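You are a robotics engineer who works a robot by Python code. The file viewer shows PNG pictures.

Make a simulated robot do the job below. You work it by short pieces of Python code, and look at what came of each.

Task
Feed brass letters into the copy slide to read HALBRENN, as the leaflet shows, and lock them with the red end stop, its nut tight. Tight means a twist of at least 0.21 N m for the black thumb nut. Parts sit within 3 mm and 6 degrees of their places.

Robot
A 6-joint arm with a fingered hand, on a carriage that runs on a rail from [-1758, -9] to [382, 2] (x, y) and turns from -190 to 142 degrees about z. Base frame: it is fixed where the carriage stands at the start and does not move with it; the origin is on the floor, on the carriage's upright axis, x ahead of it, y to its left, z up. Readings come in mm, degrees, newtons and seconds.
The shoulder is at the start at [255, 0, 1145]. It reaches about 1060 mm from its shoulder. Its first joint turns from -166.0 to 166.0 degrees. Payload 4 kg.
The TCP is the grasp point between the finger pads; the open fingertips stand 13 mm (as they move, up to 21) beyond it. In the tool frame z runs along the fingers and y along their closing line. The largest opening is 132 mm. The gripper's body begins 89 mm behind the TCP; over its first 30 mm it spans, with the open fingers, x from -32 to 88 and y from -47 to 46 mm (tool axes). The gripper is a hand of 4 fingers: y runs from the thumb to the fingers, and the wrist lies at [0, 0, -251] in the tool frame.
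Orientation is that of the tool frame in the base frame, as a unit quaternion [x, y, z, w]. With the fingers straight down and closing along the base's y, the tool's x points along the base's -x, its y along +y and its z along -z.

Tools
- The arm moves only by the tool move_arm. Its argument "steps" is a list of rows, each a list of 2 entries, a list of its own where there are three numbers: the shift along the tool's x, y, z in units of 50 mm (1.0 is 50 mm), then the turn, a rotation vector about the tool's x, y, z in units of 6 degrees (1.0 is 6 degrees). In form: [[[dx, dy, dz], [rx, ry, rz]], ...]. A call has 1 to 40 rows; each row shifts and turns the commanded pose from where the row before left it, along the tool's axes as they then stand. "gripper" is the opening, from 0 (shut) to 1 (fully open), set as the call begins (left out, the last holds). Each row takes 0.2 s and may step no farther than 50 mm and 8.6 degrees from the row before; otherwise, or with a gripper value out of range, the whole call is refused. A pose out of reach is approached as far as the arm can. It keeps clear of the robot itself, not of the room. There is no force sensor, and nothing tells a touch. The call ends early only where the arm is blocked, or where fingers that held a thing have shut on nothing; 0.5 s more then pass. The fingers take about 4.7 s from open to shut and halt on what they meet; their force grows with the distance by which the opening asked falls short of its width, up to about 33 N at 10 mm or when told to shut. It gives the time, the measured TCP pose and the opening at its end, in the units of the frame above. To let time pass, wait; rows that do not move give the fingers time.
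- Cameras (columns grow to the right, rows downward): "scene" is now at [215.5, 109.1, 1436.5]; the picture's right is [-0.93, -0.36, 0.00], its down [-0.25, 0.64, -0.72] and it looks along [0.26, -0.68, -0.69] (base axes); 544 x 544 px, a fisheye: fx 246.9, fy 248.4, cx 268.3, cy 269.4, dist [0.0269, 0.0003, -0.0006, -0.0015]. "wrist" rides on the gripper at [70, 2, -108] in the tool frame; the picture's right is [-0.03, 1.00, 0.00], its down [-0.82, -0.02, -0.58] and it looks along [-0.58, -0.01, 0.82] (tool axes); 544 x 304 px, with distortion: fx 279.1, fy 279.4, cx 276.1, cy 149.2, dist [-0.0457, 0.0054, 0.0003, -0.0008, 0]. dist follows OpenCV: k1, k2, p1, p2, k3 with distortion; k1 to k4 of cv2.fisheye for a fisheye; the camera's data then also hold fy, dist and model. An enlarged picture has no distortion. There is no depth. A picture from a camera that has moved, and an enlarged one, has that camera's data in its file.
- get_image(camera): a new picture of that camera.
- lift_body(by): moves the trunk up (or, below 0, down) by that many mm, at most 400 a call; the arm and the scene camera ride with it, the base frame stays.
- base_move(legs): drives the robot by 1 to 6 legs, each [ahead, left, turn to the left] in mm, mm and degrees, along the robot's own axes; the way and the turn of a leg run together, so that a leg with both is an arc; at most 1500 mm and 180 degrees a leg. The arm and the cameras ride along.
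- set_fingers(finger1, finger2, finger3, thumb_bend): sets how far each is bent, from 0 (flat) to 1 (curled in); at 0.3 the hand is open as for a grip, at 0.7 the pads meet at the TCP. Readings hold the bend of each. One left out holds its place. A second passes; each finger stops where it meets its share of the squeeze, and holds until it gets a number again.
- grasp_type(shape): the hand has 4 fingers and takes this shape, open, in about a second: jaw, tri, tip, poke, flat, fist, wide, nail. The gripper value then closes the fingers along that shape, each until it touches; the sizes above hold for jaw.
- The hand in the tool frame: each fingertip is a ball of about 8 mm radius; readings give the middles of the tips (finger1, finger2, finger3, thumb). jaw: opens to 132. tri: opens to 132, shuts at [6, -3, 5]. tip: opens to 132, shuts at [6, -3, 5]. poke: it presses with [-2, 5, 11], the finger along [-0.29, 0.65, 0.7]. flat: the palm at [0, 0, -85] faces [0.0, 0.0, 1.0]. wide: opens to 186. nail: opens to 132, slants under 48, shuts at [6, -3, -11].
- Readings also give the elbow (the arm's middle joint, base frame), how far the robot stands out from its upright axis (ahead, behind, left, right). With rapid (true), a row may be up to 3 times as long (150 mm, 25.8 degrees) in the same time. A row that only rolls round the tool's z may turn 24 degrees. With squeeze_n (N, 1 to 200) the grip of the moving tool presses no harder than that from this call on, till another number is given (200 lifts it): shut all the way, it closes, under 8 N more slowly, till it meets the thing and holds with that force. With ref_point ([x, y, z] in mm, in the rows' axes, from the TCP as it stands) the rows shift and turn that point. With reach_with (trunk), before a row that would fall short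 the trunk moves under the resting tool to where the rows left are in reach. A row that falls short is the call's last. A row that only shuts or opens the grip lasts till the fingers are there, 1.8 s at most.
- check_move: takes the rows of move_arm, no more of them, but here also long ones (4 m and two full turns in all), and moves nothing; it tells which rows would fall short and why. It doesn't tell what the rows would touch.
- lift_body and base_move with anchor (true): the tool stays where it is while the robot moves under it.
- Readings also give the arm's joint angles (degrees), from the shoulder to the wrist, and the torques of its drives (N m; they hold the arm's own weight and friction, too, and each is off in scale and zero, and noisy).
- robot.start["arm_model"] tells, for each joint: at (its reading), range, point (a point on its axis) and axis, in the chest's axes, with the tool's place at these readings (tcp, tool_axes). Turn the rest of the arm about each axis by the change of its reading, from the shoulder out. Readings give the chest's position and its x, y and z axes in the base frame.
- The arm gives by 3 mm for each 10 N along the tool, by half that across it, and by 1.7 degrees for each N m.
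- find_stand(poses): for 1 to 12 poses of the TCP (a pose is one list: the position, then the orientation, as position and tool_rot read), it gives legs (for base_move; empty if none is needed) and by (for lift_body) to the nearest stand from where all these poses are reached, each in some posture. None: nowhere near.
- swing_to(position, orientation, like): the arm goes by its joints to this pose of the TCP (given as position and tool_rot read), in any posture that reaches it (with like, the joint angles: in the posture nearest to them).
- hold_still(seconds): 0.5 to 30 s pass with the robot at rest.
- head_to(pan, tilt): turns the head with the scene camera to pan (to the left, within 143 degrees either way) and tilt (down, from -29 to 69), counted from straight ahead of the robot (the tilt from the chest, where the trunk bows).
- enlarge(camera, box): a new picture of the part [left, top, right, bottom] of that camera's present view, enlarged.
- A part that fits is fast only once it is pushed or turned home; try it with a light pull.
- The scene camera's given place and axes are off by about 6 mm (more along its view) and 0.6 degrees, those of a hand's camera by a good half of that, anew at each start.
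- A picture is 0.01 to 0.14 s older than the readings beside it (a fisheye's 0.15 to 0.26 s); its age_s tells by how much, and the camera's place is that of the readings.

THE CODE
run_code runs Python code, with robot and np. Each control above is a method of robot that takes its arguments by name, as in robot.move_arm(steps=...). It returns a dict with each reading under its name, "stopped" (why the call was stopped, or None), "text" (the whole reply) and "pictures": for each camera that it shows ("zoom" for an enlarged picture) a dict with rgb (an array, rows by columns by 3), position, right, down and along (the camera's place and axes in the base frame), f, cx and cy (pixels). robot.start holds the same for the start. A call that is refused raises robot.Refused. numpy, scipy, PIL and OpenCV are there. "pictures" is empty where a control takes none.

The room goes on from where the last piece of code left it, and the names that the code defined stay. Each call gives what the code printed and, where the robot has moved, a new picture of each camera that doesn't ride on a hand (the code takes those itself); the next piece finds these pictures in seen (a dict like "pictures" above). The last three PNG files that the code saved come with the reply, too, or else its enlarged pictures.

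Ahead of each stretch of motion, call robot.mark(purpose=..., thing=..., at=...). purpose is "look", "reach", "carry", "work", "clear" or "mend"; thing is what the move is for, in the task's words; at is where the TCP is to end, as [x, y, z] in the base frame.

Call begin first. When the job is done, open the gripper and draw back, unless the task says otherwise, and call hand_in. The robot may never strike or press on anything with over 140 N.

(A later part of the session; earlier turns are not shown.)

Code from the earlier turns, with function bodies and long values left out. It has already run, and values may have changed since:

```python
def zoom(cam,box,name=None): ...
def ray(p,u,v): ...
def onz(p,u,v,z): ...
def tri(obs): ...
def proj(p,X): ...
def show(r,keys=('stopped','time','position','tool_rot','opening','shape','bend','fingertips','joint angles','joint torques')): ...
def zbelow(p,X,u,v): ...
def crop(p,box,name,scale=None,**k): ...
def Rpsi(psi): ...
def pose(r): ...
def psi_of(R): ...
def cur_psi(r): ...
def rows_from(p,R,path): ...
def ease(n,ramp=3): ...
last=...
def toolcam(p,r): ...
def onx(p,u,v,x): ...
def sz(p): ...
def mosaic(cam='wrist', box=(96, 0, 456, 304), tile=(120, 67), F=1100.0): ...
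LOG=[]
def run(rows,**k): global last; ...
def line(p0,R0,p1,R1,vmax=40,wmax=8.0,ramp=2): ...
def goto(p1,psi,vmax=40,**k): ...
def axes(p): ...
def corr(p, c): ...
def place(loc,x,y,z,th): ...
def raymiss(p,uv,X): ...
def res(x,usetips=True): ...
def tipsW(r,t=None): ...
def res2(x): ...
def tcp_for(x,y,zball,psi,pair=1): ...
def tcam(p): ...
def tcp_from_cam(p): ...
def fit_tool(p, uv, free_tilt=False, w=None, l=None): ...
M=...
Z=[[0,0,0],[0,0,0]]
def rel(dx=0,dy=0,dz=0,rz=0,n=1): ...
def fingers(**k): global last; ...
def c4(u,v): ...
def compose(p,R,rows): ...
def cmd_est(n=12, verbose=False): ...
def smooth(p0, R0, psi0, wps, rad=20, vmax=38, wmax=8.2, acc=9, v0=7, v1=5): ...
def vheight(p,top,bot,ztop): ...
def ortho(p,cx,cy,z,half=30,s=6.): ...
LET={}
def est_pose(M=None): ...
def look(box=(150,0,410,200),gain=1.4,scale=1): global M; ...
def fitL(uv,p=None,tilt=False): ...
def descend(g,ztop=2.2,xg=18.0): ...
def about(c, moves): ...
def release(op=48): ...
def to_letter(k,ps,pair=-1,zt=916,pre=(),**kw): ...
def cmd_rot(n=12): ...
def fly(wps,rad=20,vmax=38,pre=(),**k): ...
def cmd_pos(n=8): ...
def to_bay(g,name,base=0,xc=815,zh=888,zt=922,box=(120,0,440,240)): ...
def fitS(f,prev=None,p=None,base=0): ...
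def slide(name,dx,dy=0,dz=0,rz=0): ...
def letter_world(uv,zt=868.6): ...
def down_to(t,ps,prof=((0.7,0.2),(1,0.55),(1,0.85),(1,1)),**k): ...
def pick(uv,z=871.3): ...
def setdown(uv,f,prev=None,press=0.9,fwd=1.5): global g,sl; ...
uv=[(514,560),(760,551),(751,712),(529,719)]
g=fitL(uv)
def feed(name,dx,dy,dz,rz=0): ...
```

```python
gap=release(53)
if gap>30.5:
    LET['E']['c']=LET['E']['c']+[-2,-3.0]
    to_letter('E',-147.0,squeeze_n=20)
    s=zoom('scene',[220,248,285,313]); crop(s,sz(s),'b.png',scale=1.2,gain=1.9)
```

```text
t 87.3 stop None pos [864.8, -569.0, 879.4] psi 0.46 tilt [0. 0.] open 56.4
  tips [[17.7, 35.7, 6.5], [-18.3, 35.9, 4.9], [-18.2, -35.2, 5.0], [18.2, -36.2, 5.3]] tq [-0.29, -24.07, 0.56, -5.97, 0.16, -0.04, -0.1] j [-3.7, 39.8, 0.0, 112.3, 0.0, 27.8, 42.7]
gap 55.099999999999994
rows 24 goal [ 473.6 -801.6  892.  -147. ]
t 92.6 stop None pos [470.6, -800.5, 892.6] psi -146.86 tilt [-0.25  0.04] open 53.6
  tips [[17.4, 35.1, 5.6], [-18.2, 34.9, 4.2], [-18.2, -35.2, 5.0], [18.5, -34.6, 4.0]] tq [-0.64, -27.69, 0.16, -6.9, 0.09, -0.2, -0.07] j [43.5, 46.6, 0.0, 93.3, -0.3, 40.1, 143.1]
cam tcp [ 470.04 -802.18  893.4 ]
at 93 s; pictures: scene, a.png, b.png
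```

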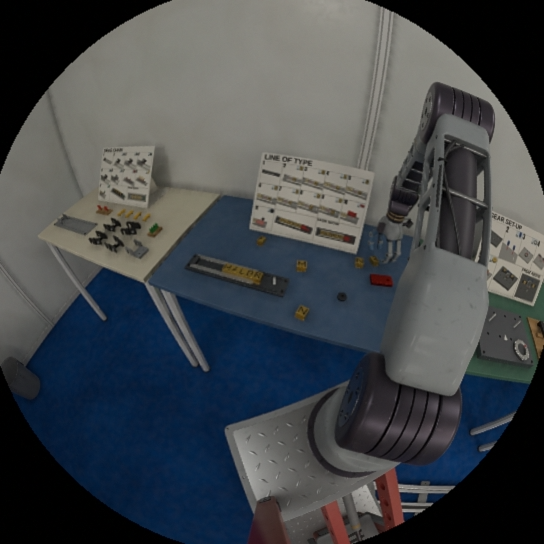

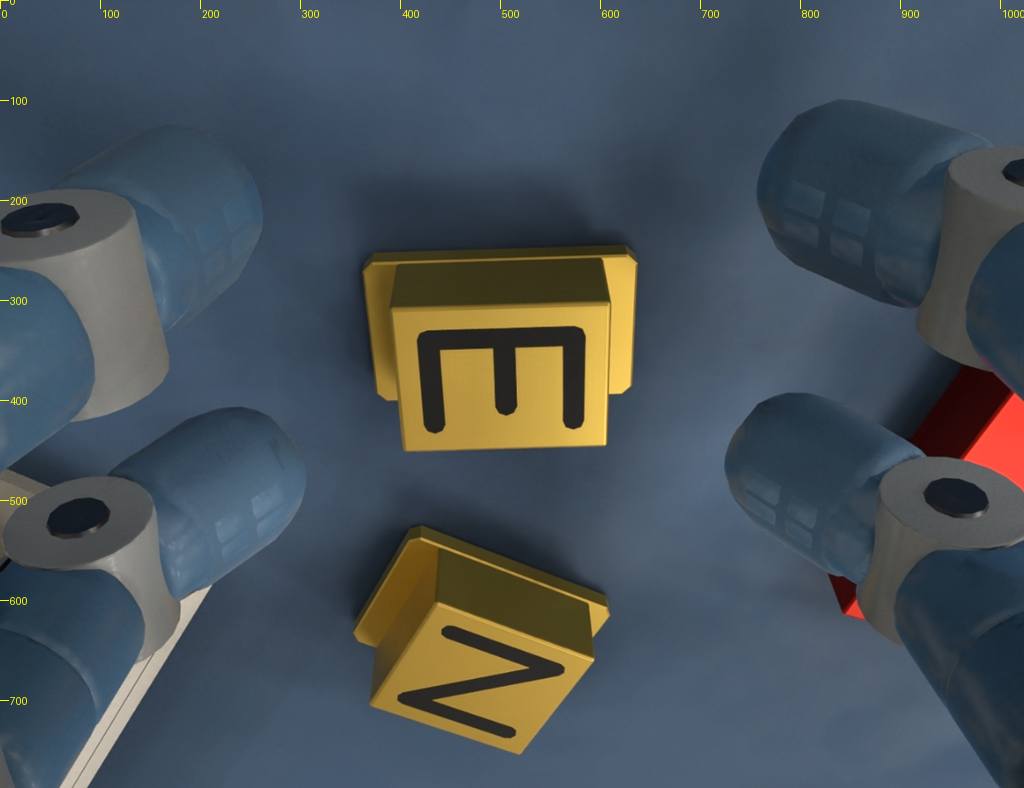

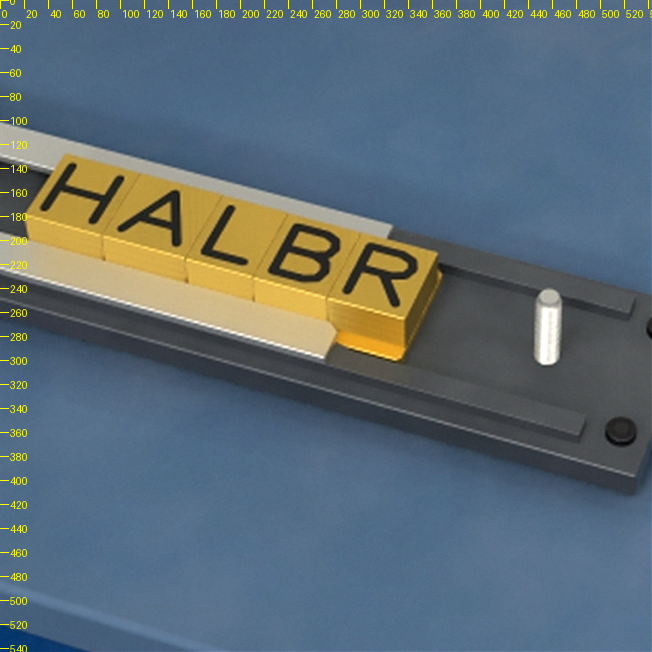

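```python
print('N2:'); letter_world([(435,602),(595,659),(520,754),(370,705)])
pick([(391,308),(610,301),(606,445),(404,451)],z=871.6)
```

```text
N2:
centre [ 539.03 -764.51] th -174.92 w 27.26 l 29.40
x,y,z,yaw,w,tilts [-16.68  -1.58  24.08  -0.36  23.48   0.    -0.  ] rms 0.047
centre [ 485.18 -793.44] th -146.52 w 23.49 l 29.16
delta [ -3.65  -1.13 -19.91]
t 93.7 stop None pos [468.7, -804.2, 871.7] psi -146.39 tilt [-0.29  0.15] open 53.6
  tips [[17.4, 35.1, 5.6], [-18.2, 34.9, 4.2], [-18.2, -35.2, 5.0], [18.5, -34.6, 4.0]] tq [-0.25, -28.1, 0.31, -6.89, 0.14, -0.18, -0.06] j [43.7, 48.9, 0.0, 92.7, -0.4, 38.4, 142.4]
cam tcp [ 468.66 -804.06  871.71]
err tool [-1.66 -0.19  0.1 ]
t 94.8 stop None pos [468.7, -804.2, 872.1] open 54.5 bend [0.54, 0.62, 0.61, 0.54] 
  tips [[17.4, 35.1, 5.6], [-18.2, 19.7, 6.5], [-17.8, -21.9, 7.1], [18.5, -34.6, 4.0]] tq [0.12, -27.97, 0.38, -7.26, 0.21, -0.05, -0.11]
cam tcp [ 468.68 -804.1   872.1 ]
at 95 s; pictures: scene, a.png
```

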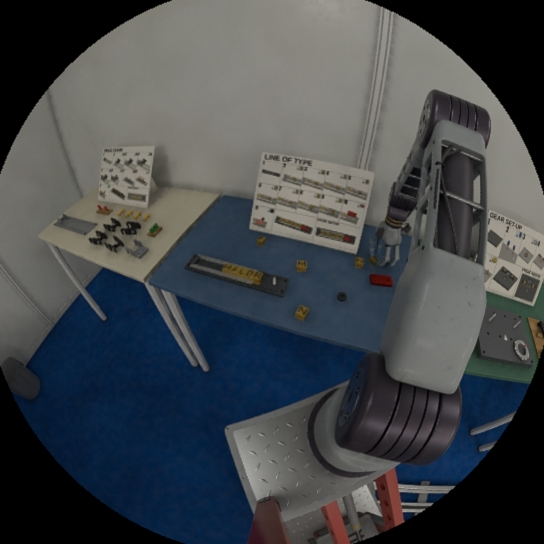

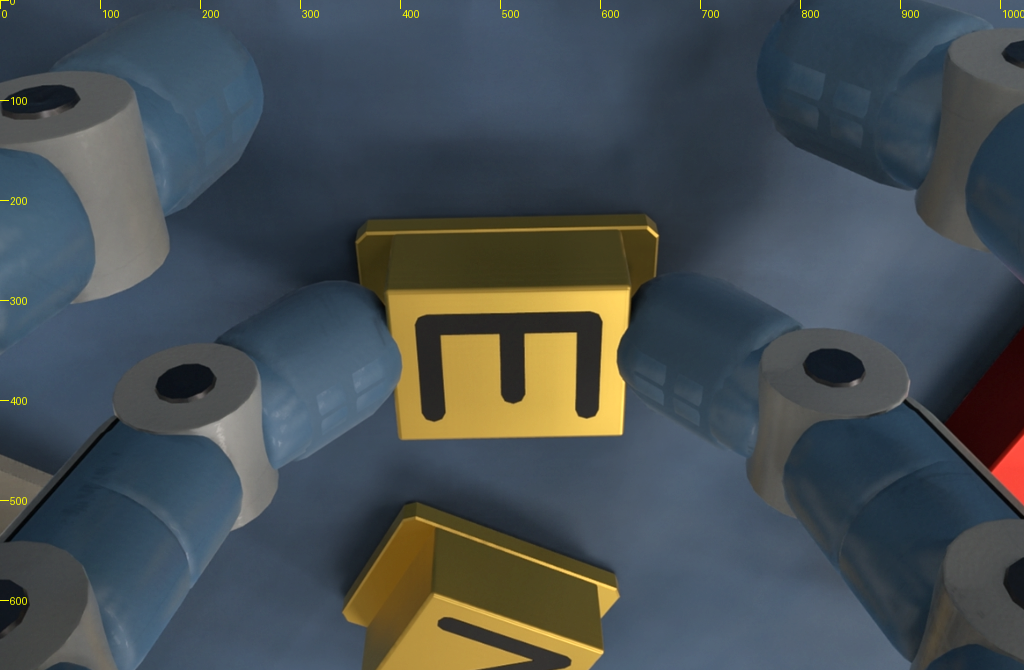

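```python
uv=[(386,291),(631,286),(623,435),(400,440)]
g=fitL(uv)
to_bay(g,'E',0,xc=815.5,zh=887.5,box=(120,0,440,240))
```

```text
x,y,z,yaw,w,tilts [-19.29  -0.86   3.7    0.12  23.47   0.    -0.  ] rms 0.031
rows 25 goal [ 834.8 -571.3  887.5    0.6]
t 100.2 stop None pos [834.3, -570.3, 887.0] psi 0.57 tilt [ 0.23 -0.11] open 54.5
  tips [[17.4, 35.1, 5.6], [-18.2, 19.7, 6.5], [-17.8, -21.9, 7.1], [18.5, -34.6, 4.0]] tq [-0.48, -22.59, 0.71, -6.24, 0.21, -0.14, -0.04] j [-1.0, 37.3, 0.0, 116.2, 0.0, 26.2, 39.8]
cam tcp [ 835.88 -570.22  887.31]
at 100 s; pictures: scene, a.png
```

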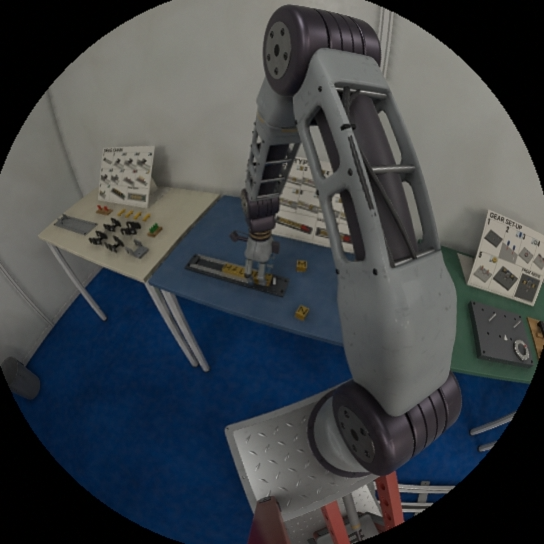

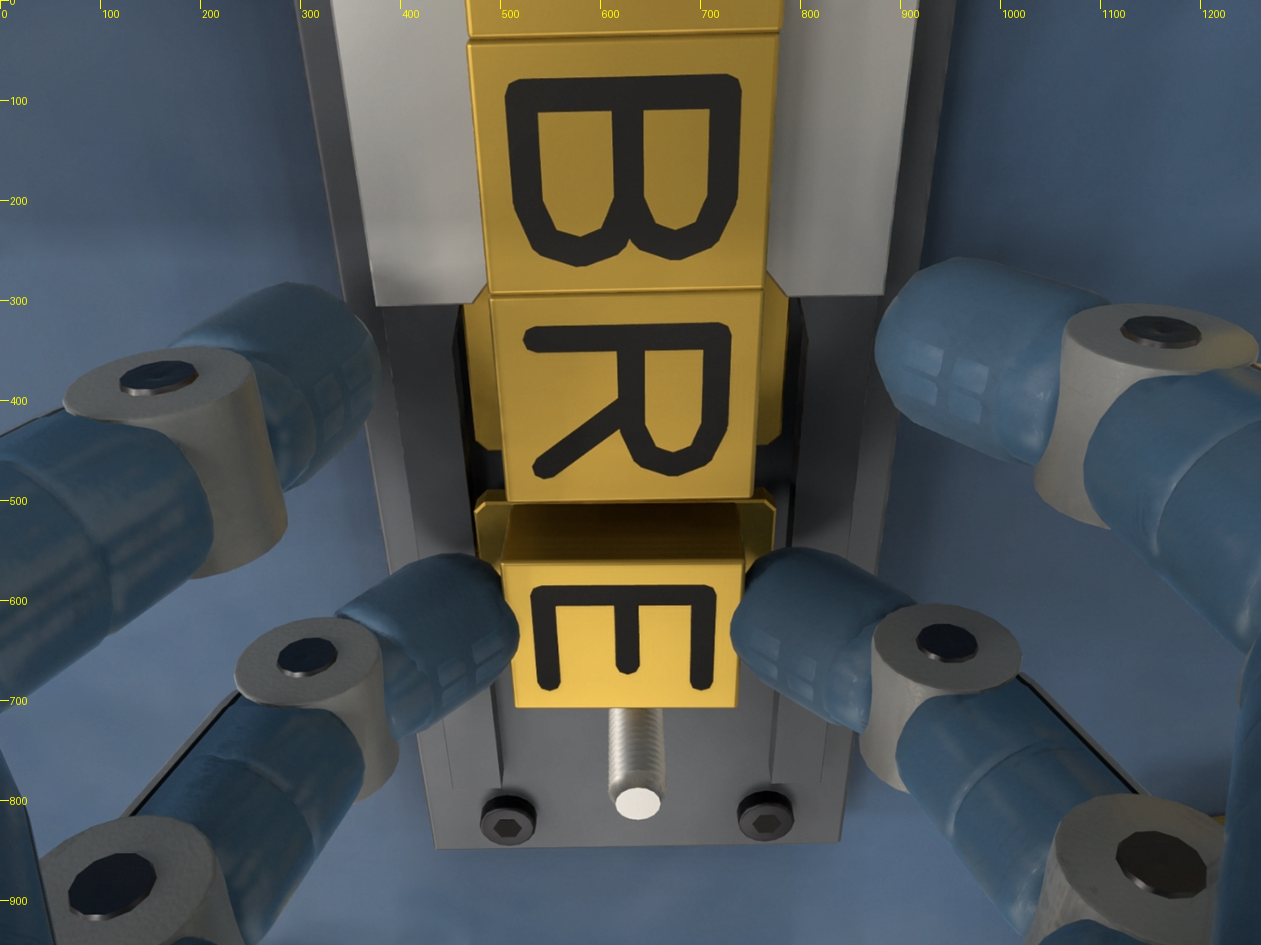

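```python
uv=[(501,563),(745,560),(737,707),(516,707)]
g=fitL(uv);gt=fitL(uv,tilt=True)
sl=fitS({'ro_f':(376,306),'ro_b':(884,295),'sc_f':(508,828),'sc_b':(766,823),'pl_f':(436,849),'pl_b':(840,842)},prev=[(507,502),(753,497)])
print(cmd_pos(),est_pose(M)[0])
```

```text
x,y,z,yaw,w,tilts [-19.34  -1.28   4.76   0.63  23.01  -0.     0.  ] rms 0.106
x,y,z,yaw,w,tilts [-19.34  -1.32   4.74   0.09  23.25  -1.39   0.79] rms 0.037
slide mouth x,y,floor z,yaw,prev x,y [ 19.45   0.14  24.71   0.14 -21.12  -0.32] rms 0.107
  mouth world [ 854.62 -570.21  862.51]
[ 834.72 -570.79  887.55] [ 835.09 -570.26  887.15]
at 100 s; pictures: scene
```

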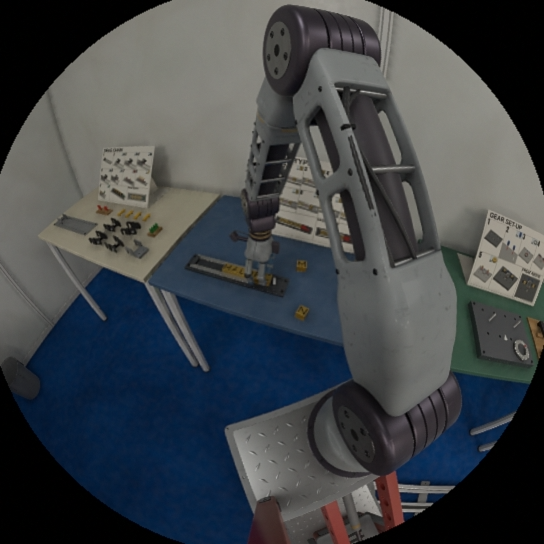

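```python
feed('E',34.0,1.3,5.6,0)
look(box=(150,0,410,240))
```

```text
t 102.3 stop None pos [867.6, -573.0, 882.4] psi 0.69 tilt [0.11 0.  ] open 54.5
  tips [[17.4, 35.1, 5.6], [-18.2, 19.7, 6.5], [-17.8, -21.9, 7.1], [18.5, -34.6, 4.0]] tq [-2.34, -23.77, 0.35, -7.44, 0.48, -0.91, -0.15] j [-3.7, 39.7, 0.0, 111.8, -0.2, 28.4, 42.8]
cam tcp [ 867.66 -570.7   883.29]
at 102 s; pictures: scene, a.png
```

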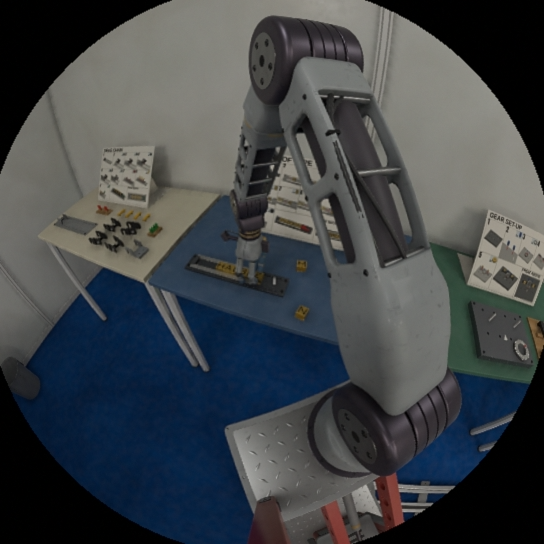

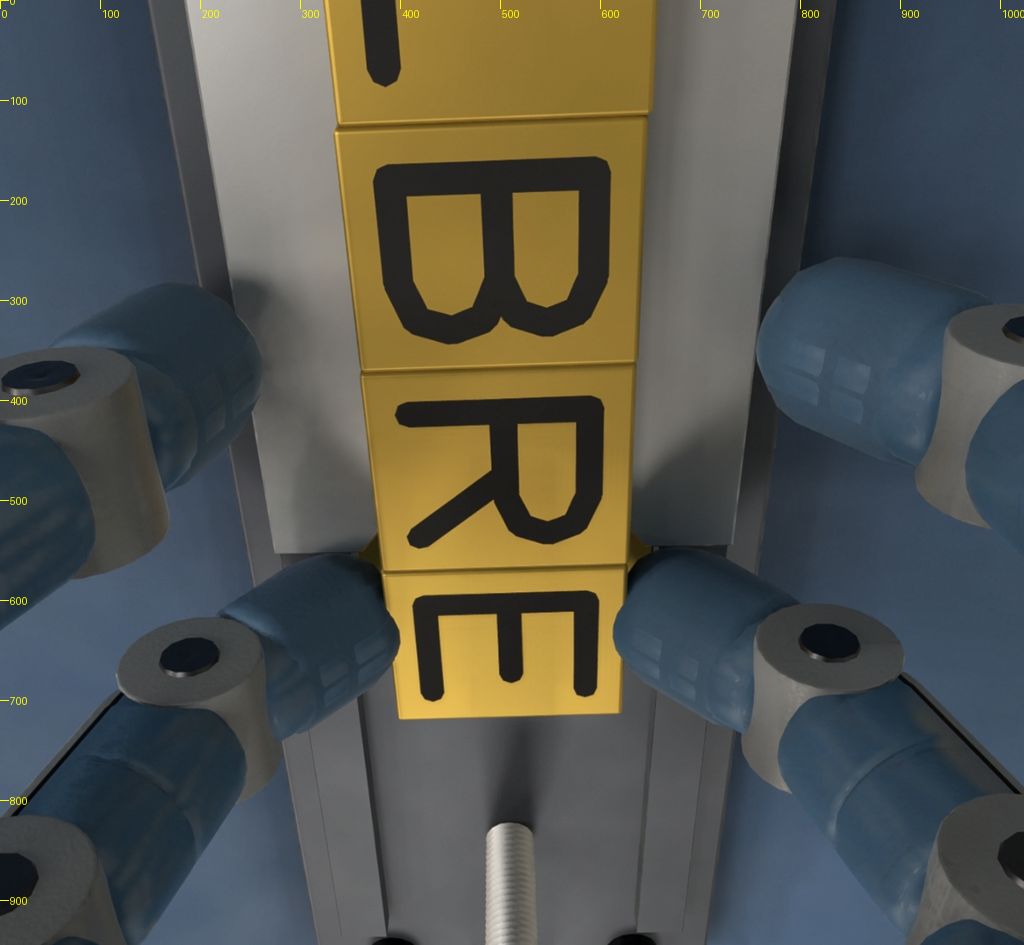

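```python
gap=release(53)
if gap>30.5:
    LET['N2']['c']=np.array([540.5,-763.5])
    to_letter('N2',5.0,gripper=41/132)
    s=zoom('scene',[215,246,285,316]); crop(s,sz(s),'b.png',scale=1.2,gain=1.9)
```

```text
t 102.9 stop None pos [867.7, -572.7, 882.2] psi 0.57 tilt [0.11 0.  ] open 42.4
  tips [[17.4, 35.1, 5.6], [-18.2, 19.7, 6.5], [-17.4, -24.1, 7.3], [18.5, -34.6, 4.0]] tq [-2.12, -23.93, 0.17, -7.66, 0.5, -0.96, -0.07] j [-3.7, 39.7, 0.0, 111.9, -0.2, 28.3, 42.9]
gap 27.799999999999997
at 103 s; pictures: scene
```

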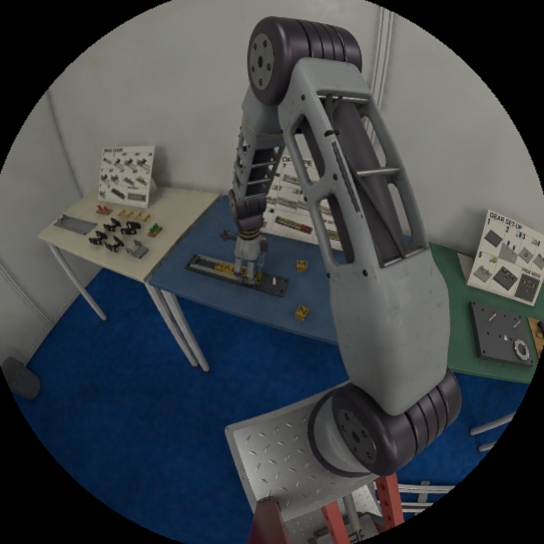

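```python
def gapnow():
    t=np.array(last['fingertips']); return min(t[0,1]-t[3,1],t[1,1]-t[2,1])-16
def wait(s=0.5):
    global last
    last=robot.hold_still(seconds=s); LOG.append((None,{},last)); print('t',last['time'],last['position'],last['fingertips'],last['joint torques'])
wait()
if gapnow()>31:
    LET['N2']['c']=np.array([540.5,-763.5])
    to_letter('N2',5.0,gripper=41/132)
    s=zoom('scene',[215,246,285,316]); crop(s,sz(s),'b.png',scale=1.2,gain=1.9)
```

```text
t 103.7 [868.4, -571.3, 882.5] [[18.3, 37.8, 6.1], [-17.5, 26.8, 5.4], [-18.5, -28.3, 6.0], [18.5, -37.7, 5.1]] [-1.43, -26.02, -0.1, -8.62, 0.34, -1.11, -0.08]
rows 16 goal [ 558.4 -761.9  892.     5. ]
t 107.4 stop None pos [558.4, -761.1, 892.8] psi 5.04 tilt [0. 0.] open 40.6
  tips [[18.6, 27.3, 5.3], [-18.4, 28.8, 5.0], [-18.2, -28.5, 5.0], [18.2, -27.9, 4.6]] tq [-0.78, -26.09, 0.32, -6.55, 0.11, -0.15, -0.01] j [35.1, 42.9, 0.0, 101.7, 0.1, 35.4, -0.8]
cam tcp [ 558.84 -760.95  891.52]
at 107 s; pictures: scene, a.png, b.png
```

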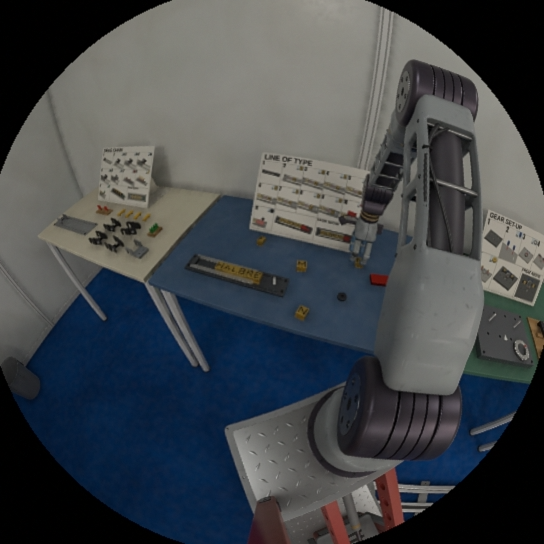

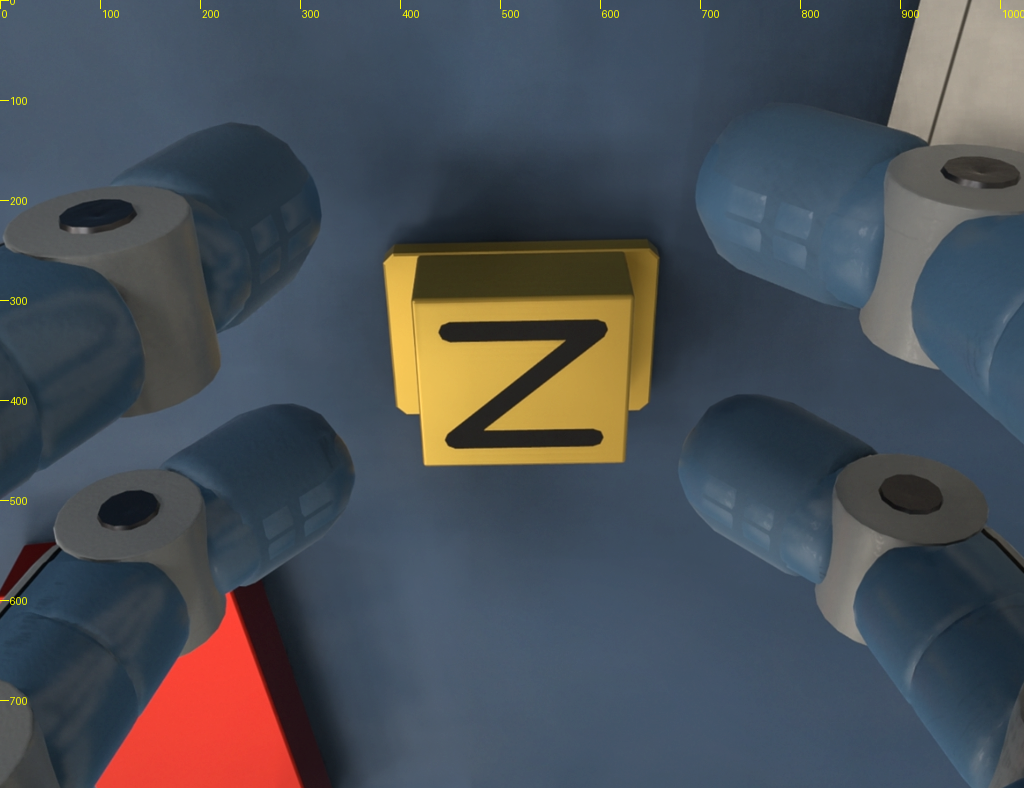

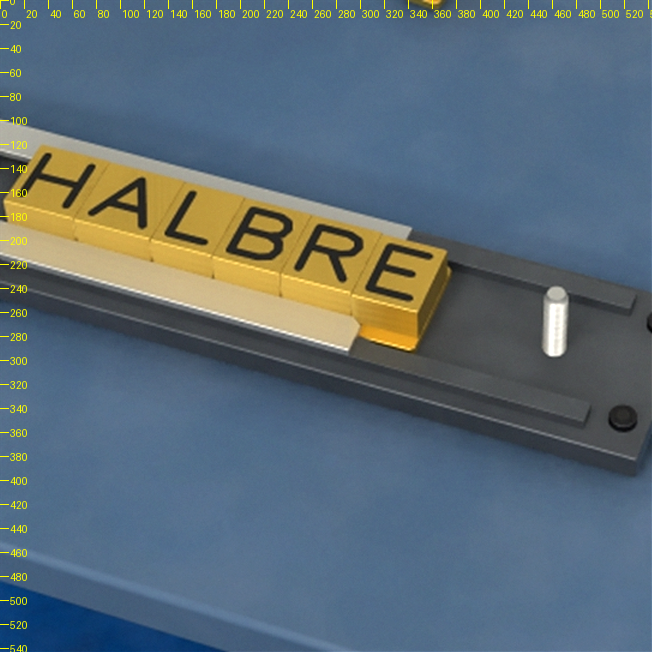

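```python
pick([(412,300),(633,294),(625,462),(424,465)],z=871.2)
```

```text
x,y,z,yaw,w,tilts [-17.23   1.27  23.51   0.13  27.27  -0.    -0.  ] rms 0.061
centre [ 541.56 -763.8 ] th 4.96 w 27.28 l 29.11
delta [  0.88  -0.42 -20.96]
t 108.6 stop None pos [558.9, -761.8, 871.3] psi 5.04 tilt [0. 0.] open 40.6
  tips [[18.6, 27.3, 5.3], [-18.4, 28.8, 5.0], [-18.2, -28.5, 5.0], [18.2, -27.9, 4.6]] tq [0.55, -26.53, 0.29, -6.31, 0.24, 0.02, -0.06] j [34.9, 45.2, 0.0, 101.5, 0.1, 33.4, -0.6]
cam tcp [ 560.32 -760.86  871.47]
err tool [-0.19  0.9   0.18]
t 109.5 stop None pos [558.8, -761.9, 871.7] open 41.4 bend [0.58, 0.62, 0.62, 0.58] 
  tips [[18.6, 27.3, 5.3], [-18.3, 20.7, 6.9], [-18.8, -20.9, 6.4], [18.2, -27.9, 4.6]] tq [-0.33, -26.29, 0.41, -5.95, 0.1, 0.02, -0.09]
cam tcp [ 560.31 -760.94  871.88]
at 110 s; pictures: scene, a.png
```

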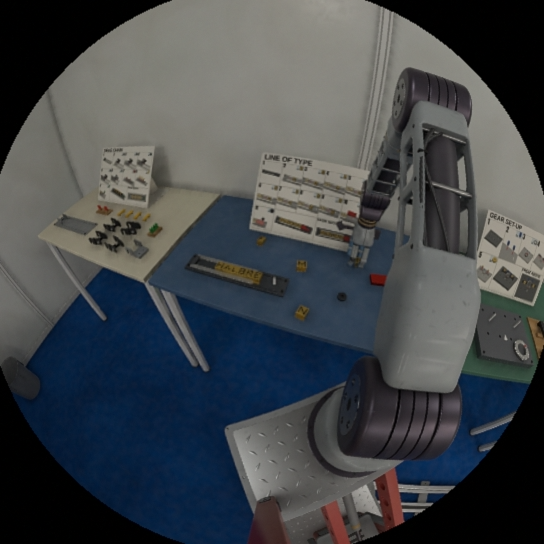

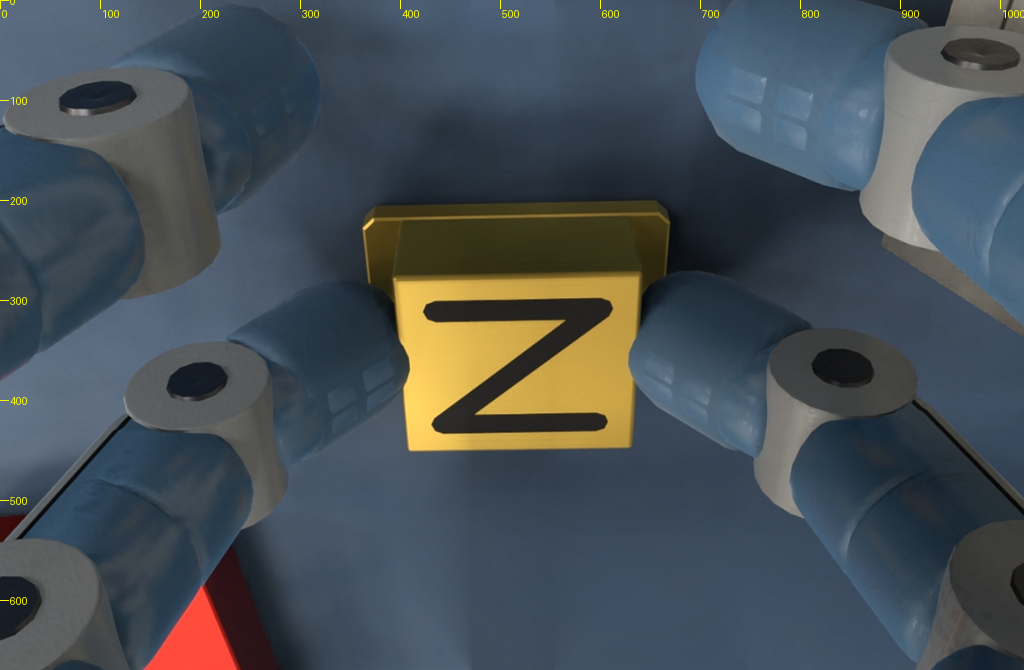

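```python
uv=[(393,277),(642,271),(631,447),(408,451)]
g=fitL(uv)
to_bay(g,'N',0,xc=815.8,zh=888,box=(120,0,440,240))
fingers(finger1=0.53,thumb_bend=0.53)
look(box=(120,0,440,240))
```

```text
x,y,z,yaw,w,tilts [-18.67   0.19   2.89   0.22  27.33   0.    -0.  ] rms 0.041
rows 16 goal [ 834.5 -570.2  888.     0.7]
t 113.0 stop None pos [834.1, -571.2, 888.7] psi 0.80 tilt [ 0.12 -0.23] open 41.5
  tips [[18.6, 27.3, 5.3], [-18.3, 20.7, 6.9], [-18.8, -20.9, 6.4], [18.2, -27.9, 4.6]] tq [-0.18, -24.29, 0.07, -5.44, 0.21, -0.13, -0.12] j [-0.9, 37.2, 0.0, 116.2, 0.1, 26.4, 39.3]
cam tcp [ 835.07 -569.58  888.42]
t 113.9 stop None pos [834.0, -571.3, 889.1] open 57.0 bend [0.53, 0.62, 0.62, 0.53] 
  tips [[18.5, 36.1, 5.2], [-18.3, 20.7, 6.9], [-18.8, -20.9, 6.4], [18.5, -36.5, 4.6]] tq [0.23, -23.27, 0.46, -6.14, 0.13, -0.11, -0.05]
cam tcp [ 834.94 -569.62  888.78]
at 114 s; pictures: scene, a.png
```

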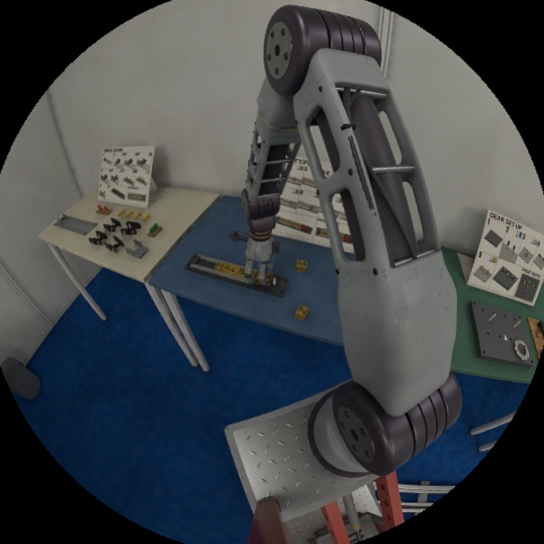

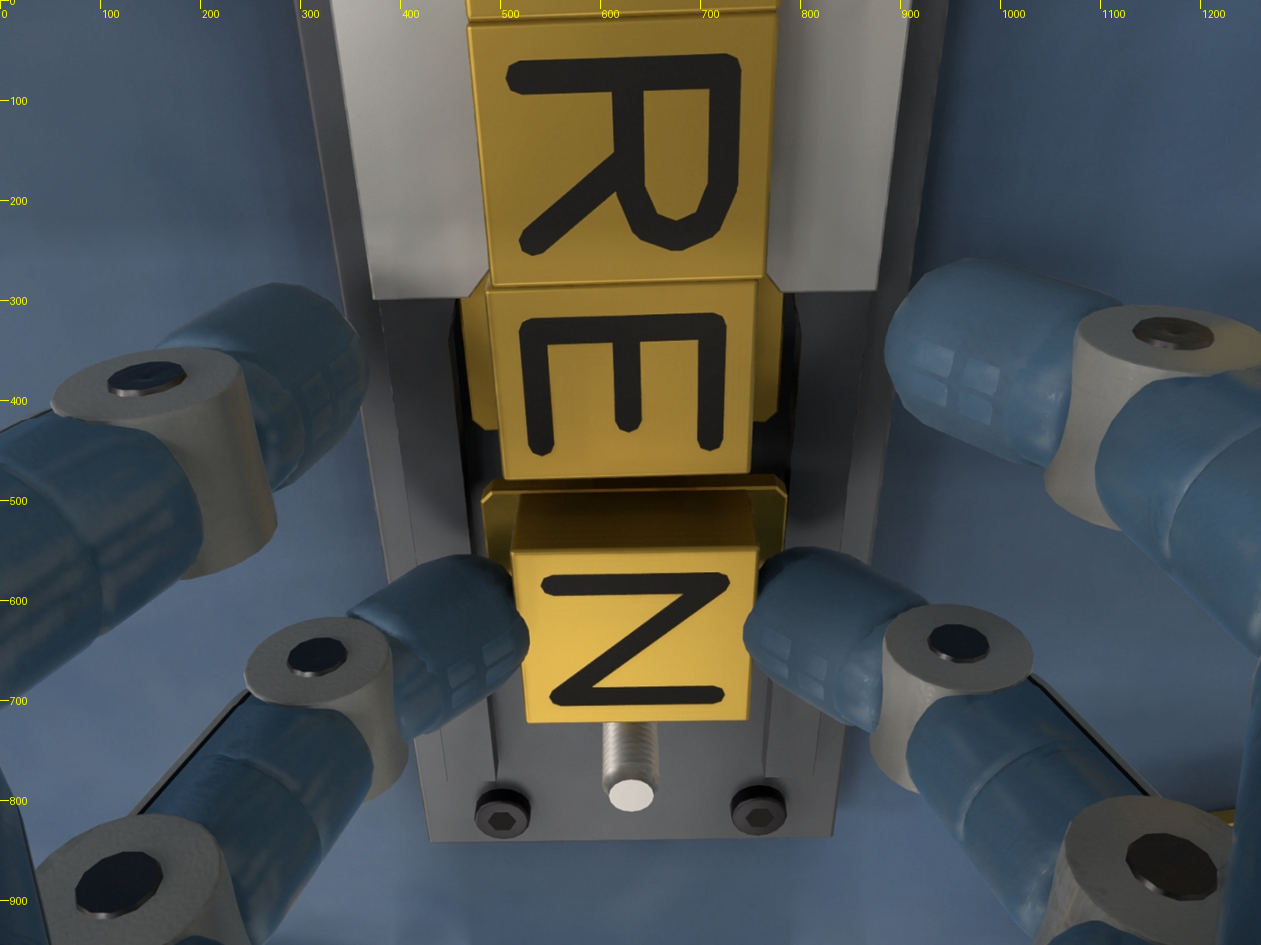

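```python
M14=M;L14=last
uv=[(511,552),(759,546),(748,719),(527,723)]
g=fitL(uv);gt=fitL(uv,tilt=True)
sl=fitS({'ro_f':(373,299),'ro_b':(877,290),'sc_f':(502,821),'sc_b':(759,818),'pl_f':(431,842),'pl_b':(833,836)},prev=[(503,480),(750,473)])
print(cmd_pos(),est_pose(M)[0])
```

```text
x,y,z,yaw,w,tilts [-18.95   0.14   3.78   0.14  27.     0.     0.  ] rms 0.026
x,y,z,yaw,w,tilts [-18.96   0.14   3.77   0.19  27.16   0.15   0.43] rms 0.021
slide mouth x,y,floor z,yaw,prev x,y [ 19.71  -0.42  25.9    0.42 -18.92  -0.06] rms 0.122
  mouth world [ 854.28 -569.8   863.12]
[ 834.39 -570.38  887.9 ] [ 834.47 -570.46  888.94]
at 114 s; pictures: scene
```

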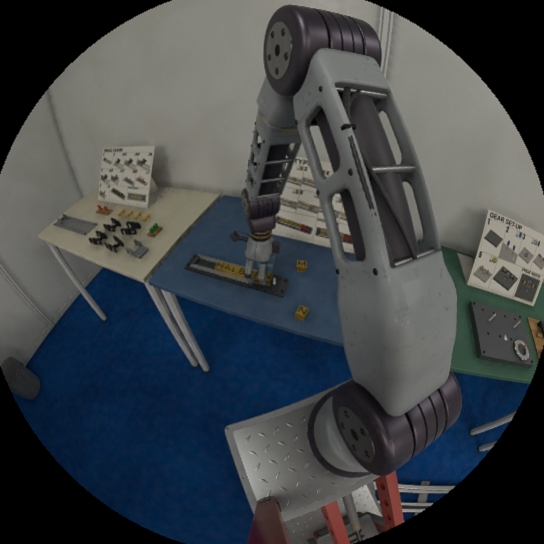

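```python
feed('N',34.8,-0.6,6.7,0.2)
look(box=(150,0,410,264))
```

```text
t 116.0 stop None pos [867.4, -570.4, 881.7] psi 0.34 tilt [0. 0.] open 57.0
  tips [[18.5, 36.1, 5.2], [-18.3, 20.7, 6.9], [-18.8, -20.9, 6.4], [18.5, -36.5, 4.6]] tq [-2.04, -24.91, 0.8, -8.81, 0.54, -1.29, -0.08] j [-3.8, 39.7, 0.0, 112.0, -0.1, 28.2, 43.0]
cam tcp [ 867.07 -568.98  881.46]
at 116 s; pictures: scene, a.png
```

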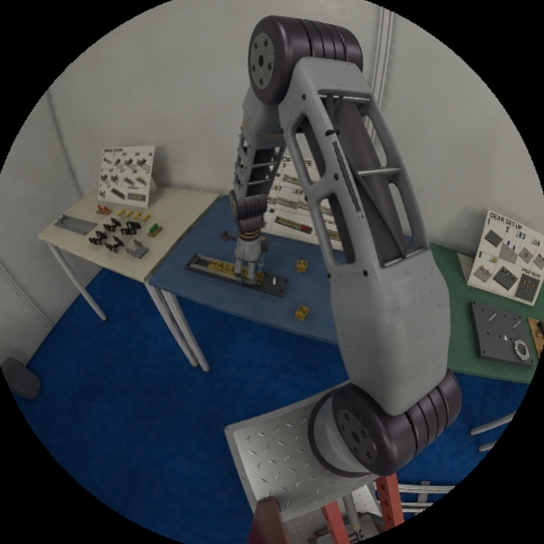

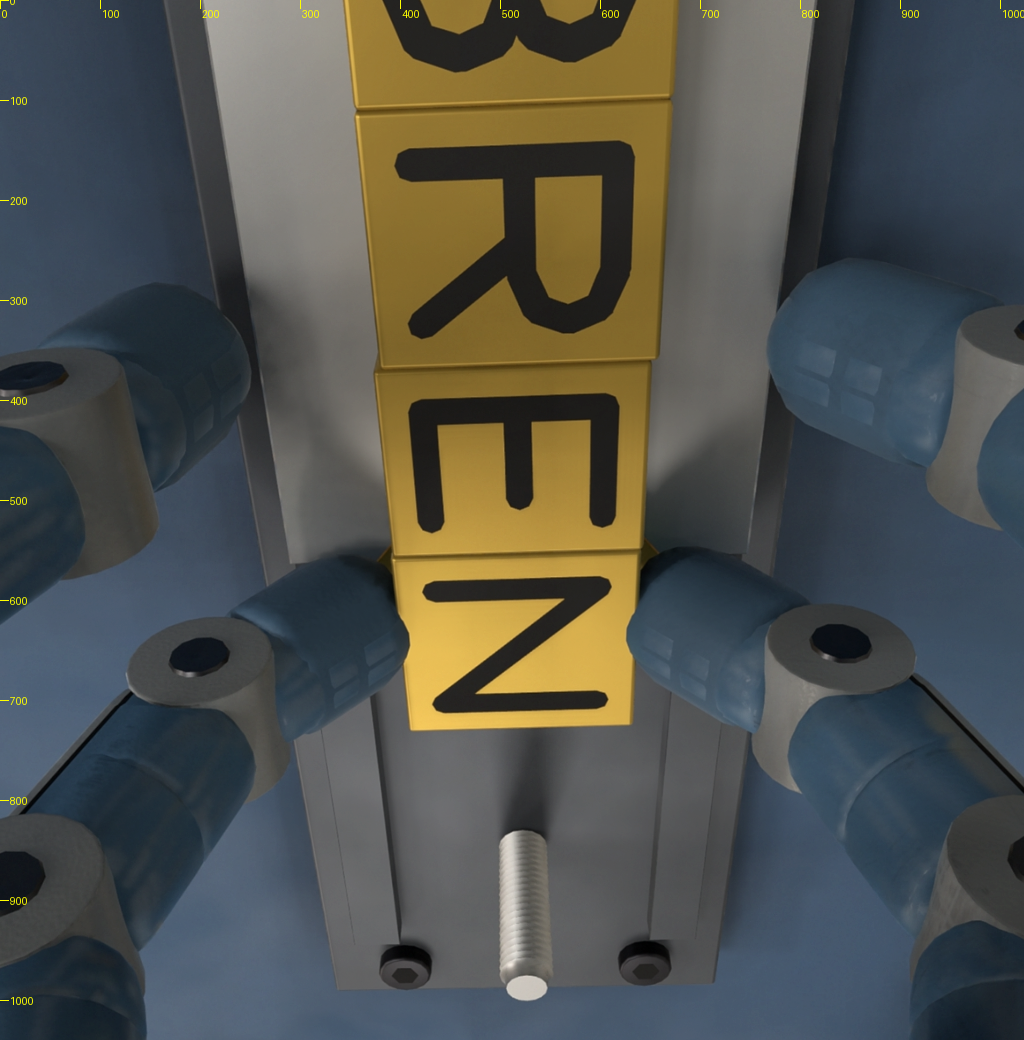

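```python
M15=M;L15=last
fitS({'ro_f':(290,563),'ro_b':(748,554),'sc_f':(405,975),'sc_b':(645,970),'pl_f':(338,990),'pl_b':(714,983)},prev=[(411,730),(632,724)])
def release(op=53,thing='brass letter in the copy slide'):
    robot.mark(purpose='clear',thing=thing,at=[float(x) for x in last['position']])
    run([Z,Z,Z],gripper=op/132)
    if gapnow()<31: wait()
    print('gap',gapnow()); return gapnow()
if release(53)>31:
    LET['N1']['c']=np.array([684.3,-498.0])
    to_letter('N1',-11.5)
    s=zoom('scene',[180,225,300,315]); crop(s,sz(s),'b.png',scale=1.8,gain=1.9)
```

```text
slide mouth x,y,floor z,yaw,prev x,y [-12.57   0.41  19.31  -0.03 -20.62  -0.05] rms 0.101
  mouth world [ 854.66 -570.2   862.28]
t 117.8 stop None pos [867.4, -570.2, 881.3] psi 0.23 tilt [0. 0.] open 46.3
  tips [[18.0, 34.0, 4.8], [-17.9, 27.2, 6.5], [-18.0, -26.6, 5.9], [18.1, -34.9, 5.4]] tq [-2.56, -25.3, 0.09, -8.66, 0.61, -1.4, -0.11] j [-3.9, 39.7, 0.0, 112.1, -0.2, 28.2, 43.2]
gap 37.8
rows 11 goal [ 701.9 -501.6  892.   -11.5]
t 120.8 stop None pos [700.8, -501.8, 893.3] psi -11.71 tilt [-0.01 -0.11] open 52.7
  tips [[18.0, 34.0, 4.8], [-17.4, 33.2, 5.9], [-17.9, -34.7, 6.0], [18.1, -34.9, 5.4]] tq [-1.09, -18.48, 0.16, -3.56, 0.09, -0.19, -0.03] j [8.1, 27.7, 0.0, 139.0, -0.3, 13.2, 43.3]
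cam tcp [ 701.89 -499.41  893.93]
at 121 s; pictures: scene, a.png, b.png
```

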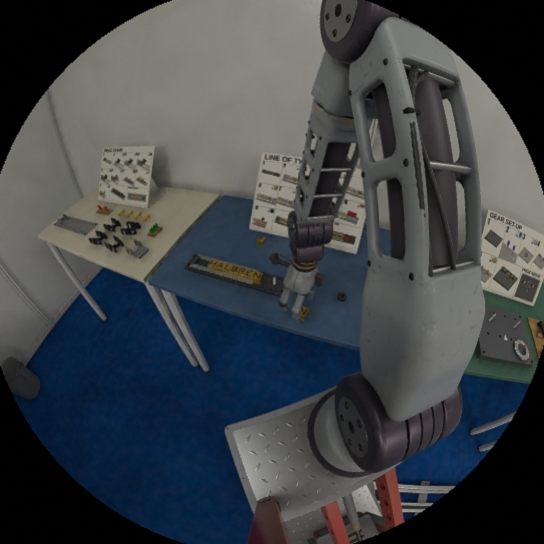

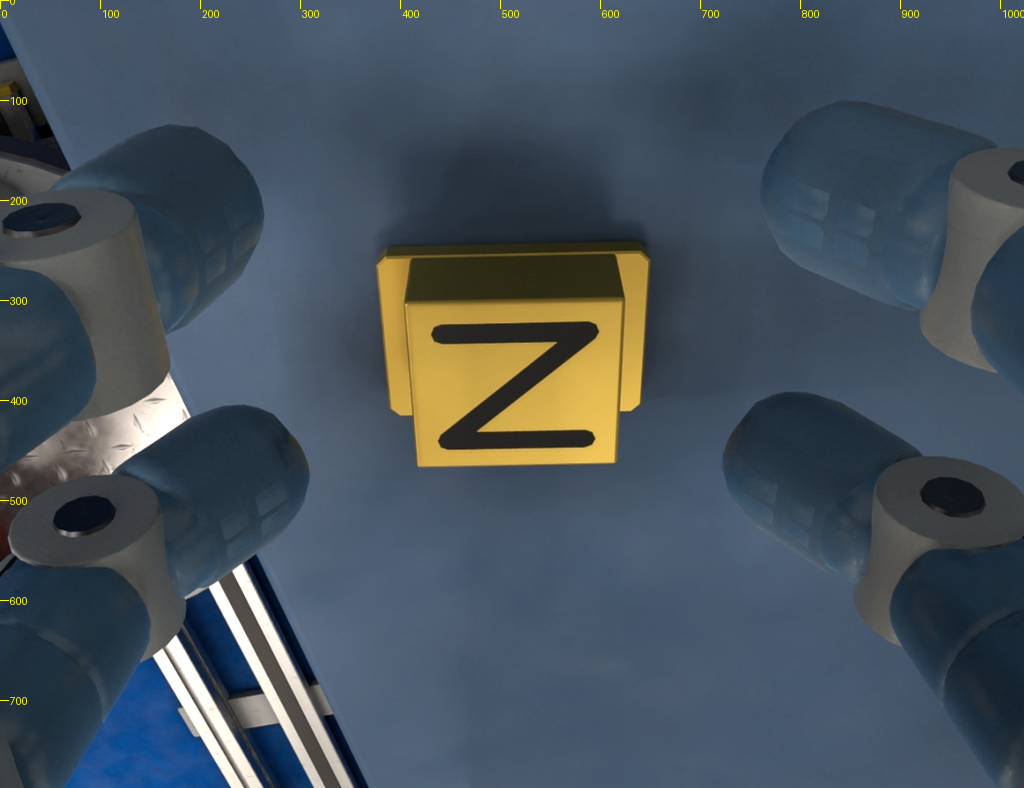

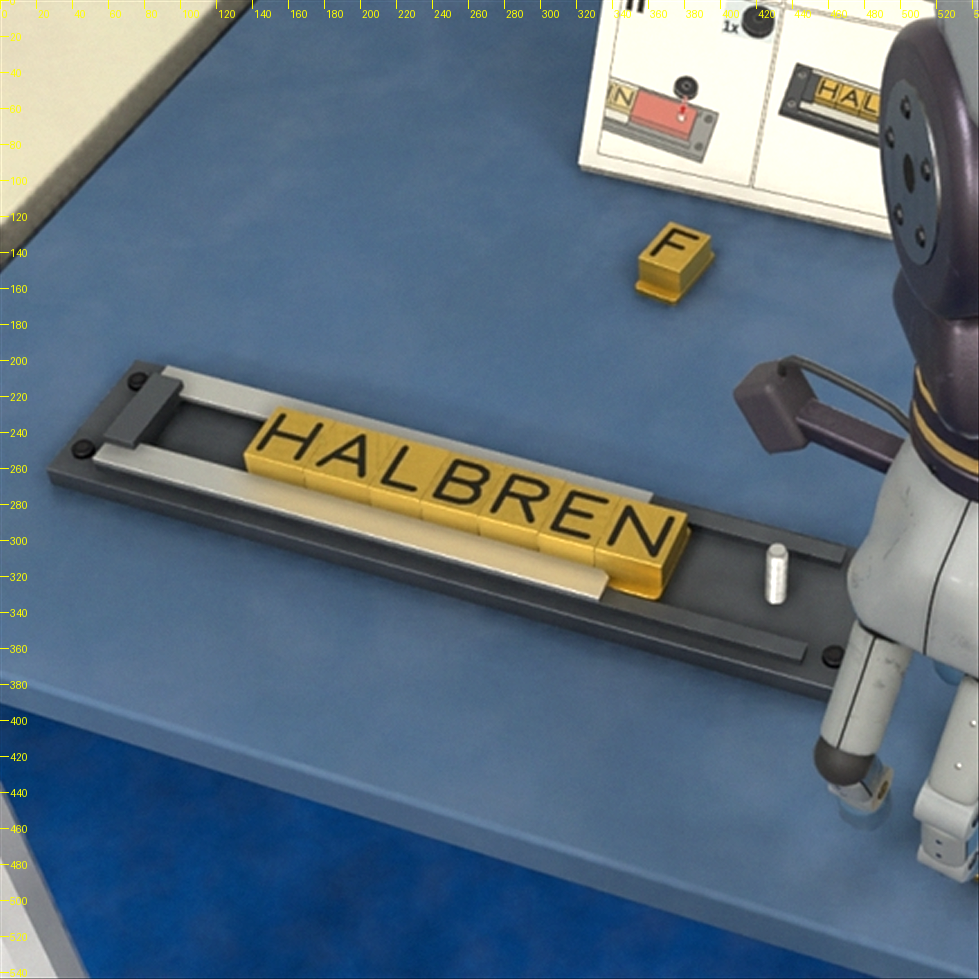

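```python
pick([(405,302),(625,297),(616,463),(418,467)],z=871.2)
```

```text
x,y,z,yaw,w,tilts [-18.23   0.23  24.61   0.24  27.42   0.     0.  ] rms 0.027
centre [ 683.2  -497.14] th -11.87 w 27.48 l 29.19
delta [ -0.9    0.94 -20.54]
t 122.0 stop None pos [702.3, -500.7, 871.9] psi -11.71 tilt [-0.01 -0.11] open 52.7
  tips [[18.0, 34.0, 4.8], [-17.4, 33.2, 5.9], [-17.9, -34.7, 6.0], [18.1, -34.9, 5.4]] tq [-0.05, -18.9, 0.31, -3.56, 0.25, -0.14, -0.04] j [7.9, 31.2, 0.0, 138.9, -0.5, 9.7, 43.5]
cam tcp [ 701.73 -499.07  871.97]
err tool [-0.98  1.18  0.74]
t 123.1 stop None pos [702.8, -501.4, 872.8] open 54.9 bend [0.54, 0.62, 0.62, 0.54] 
  tips [[18.0, 34.0, 4.8], [-18.4, 21.0, 7.9], [-18.2, -21.7, 7.0], [18.1, -34.9, 5.4]] tq [-0.74, -18.44, -0.04, -3.2, 0.28, 0.0, -0.12]
cam tcp [ 701.86 -500.82  872.55]
at 123 s; pictures: scene, a.png
```

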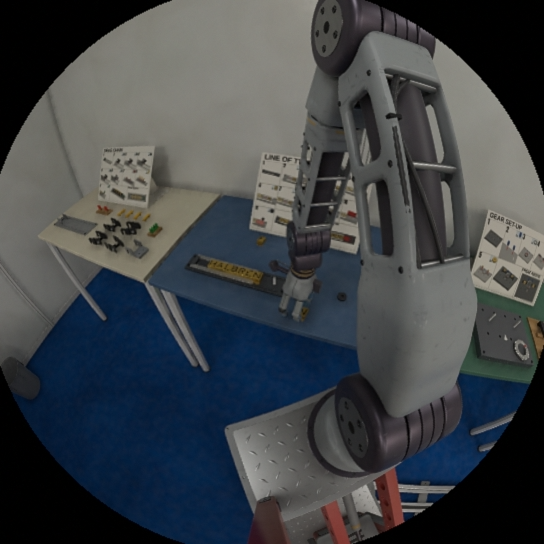

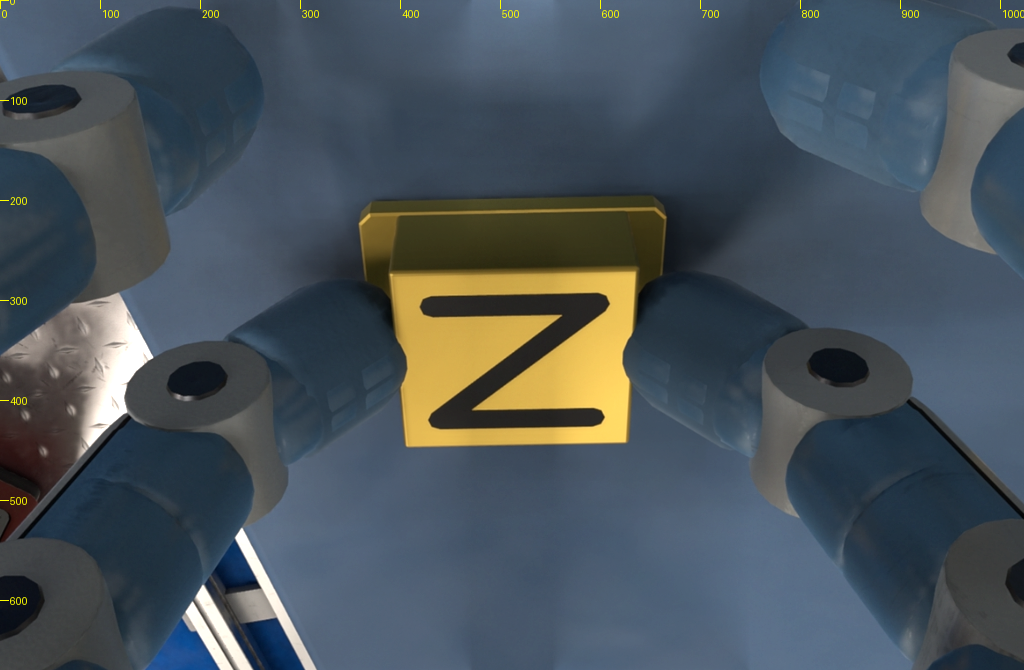

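```python
uv=[(389,271),(638,266),(628,442),(405,447)]
g=fitL(uv)
to_bay(g,'N',0,xc=815.5,zh=888,box=(120,0,440,240))
```

```text
x,y,z,yaw,w,tilts [-18.16  -0.23   3.25   0.13  27.39   0.    -0.  ] rms 0.036
rows 11 goal [ 833.7 -570.6  888.     0.6]
t 125.7 stop None pos [835.4, -569.9, 887.6] psi 0.34 tilt [ 0.23 -0.11] open 54.9
  tips [[18.0, 34.0, 4.8], [-18.4, 21.0, 7.9], [-18.2, -21.7, 7.0], [18.1, -34.9, 5.4]] tq [0.33, -23.0, 0.71, -5.24, 0.21, -0.1, -0.16] j [-1.0, 37.3, 0.0, 116.3, 0.1, 26.2, 39.9]
cam tcp [ 834.27 -569.46  886.56]
at 126 s; pictures: scene, a.png
```

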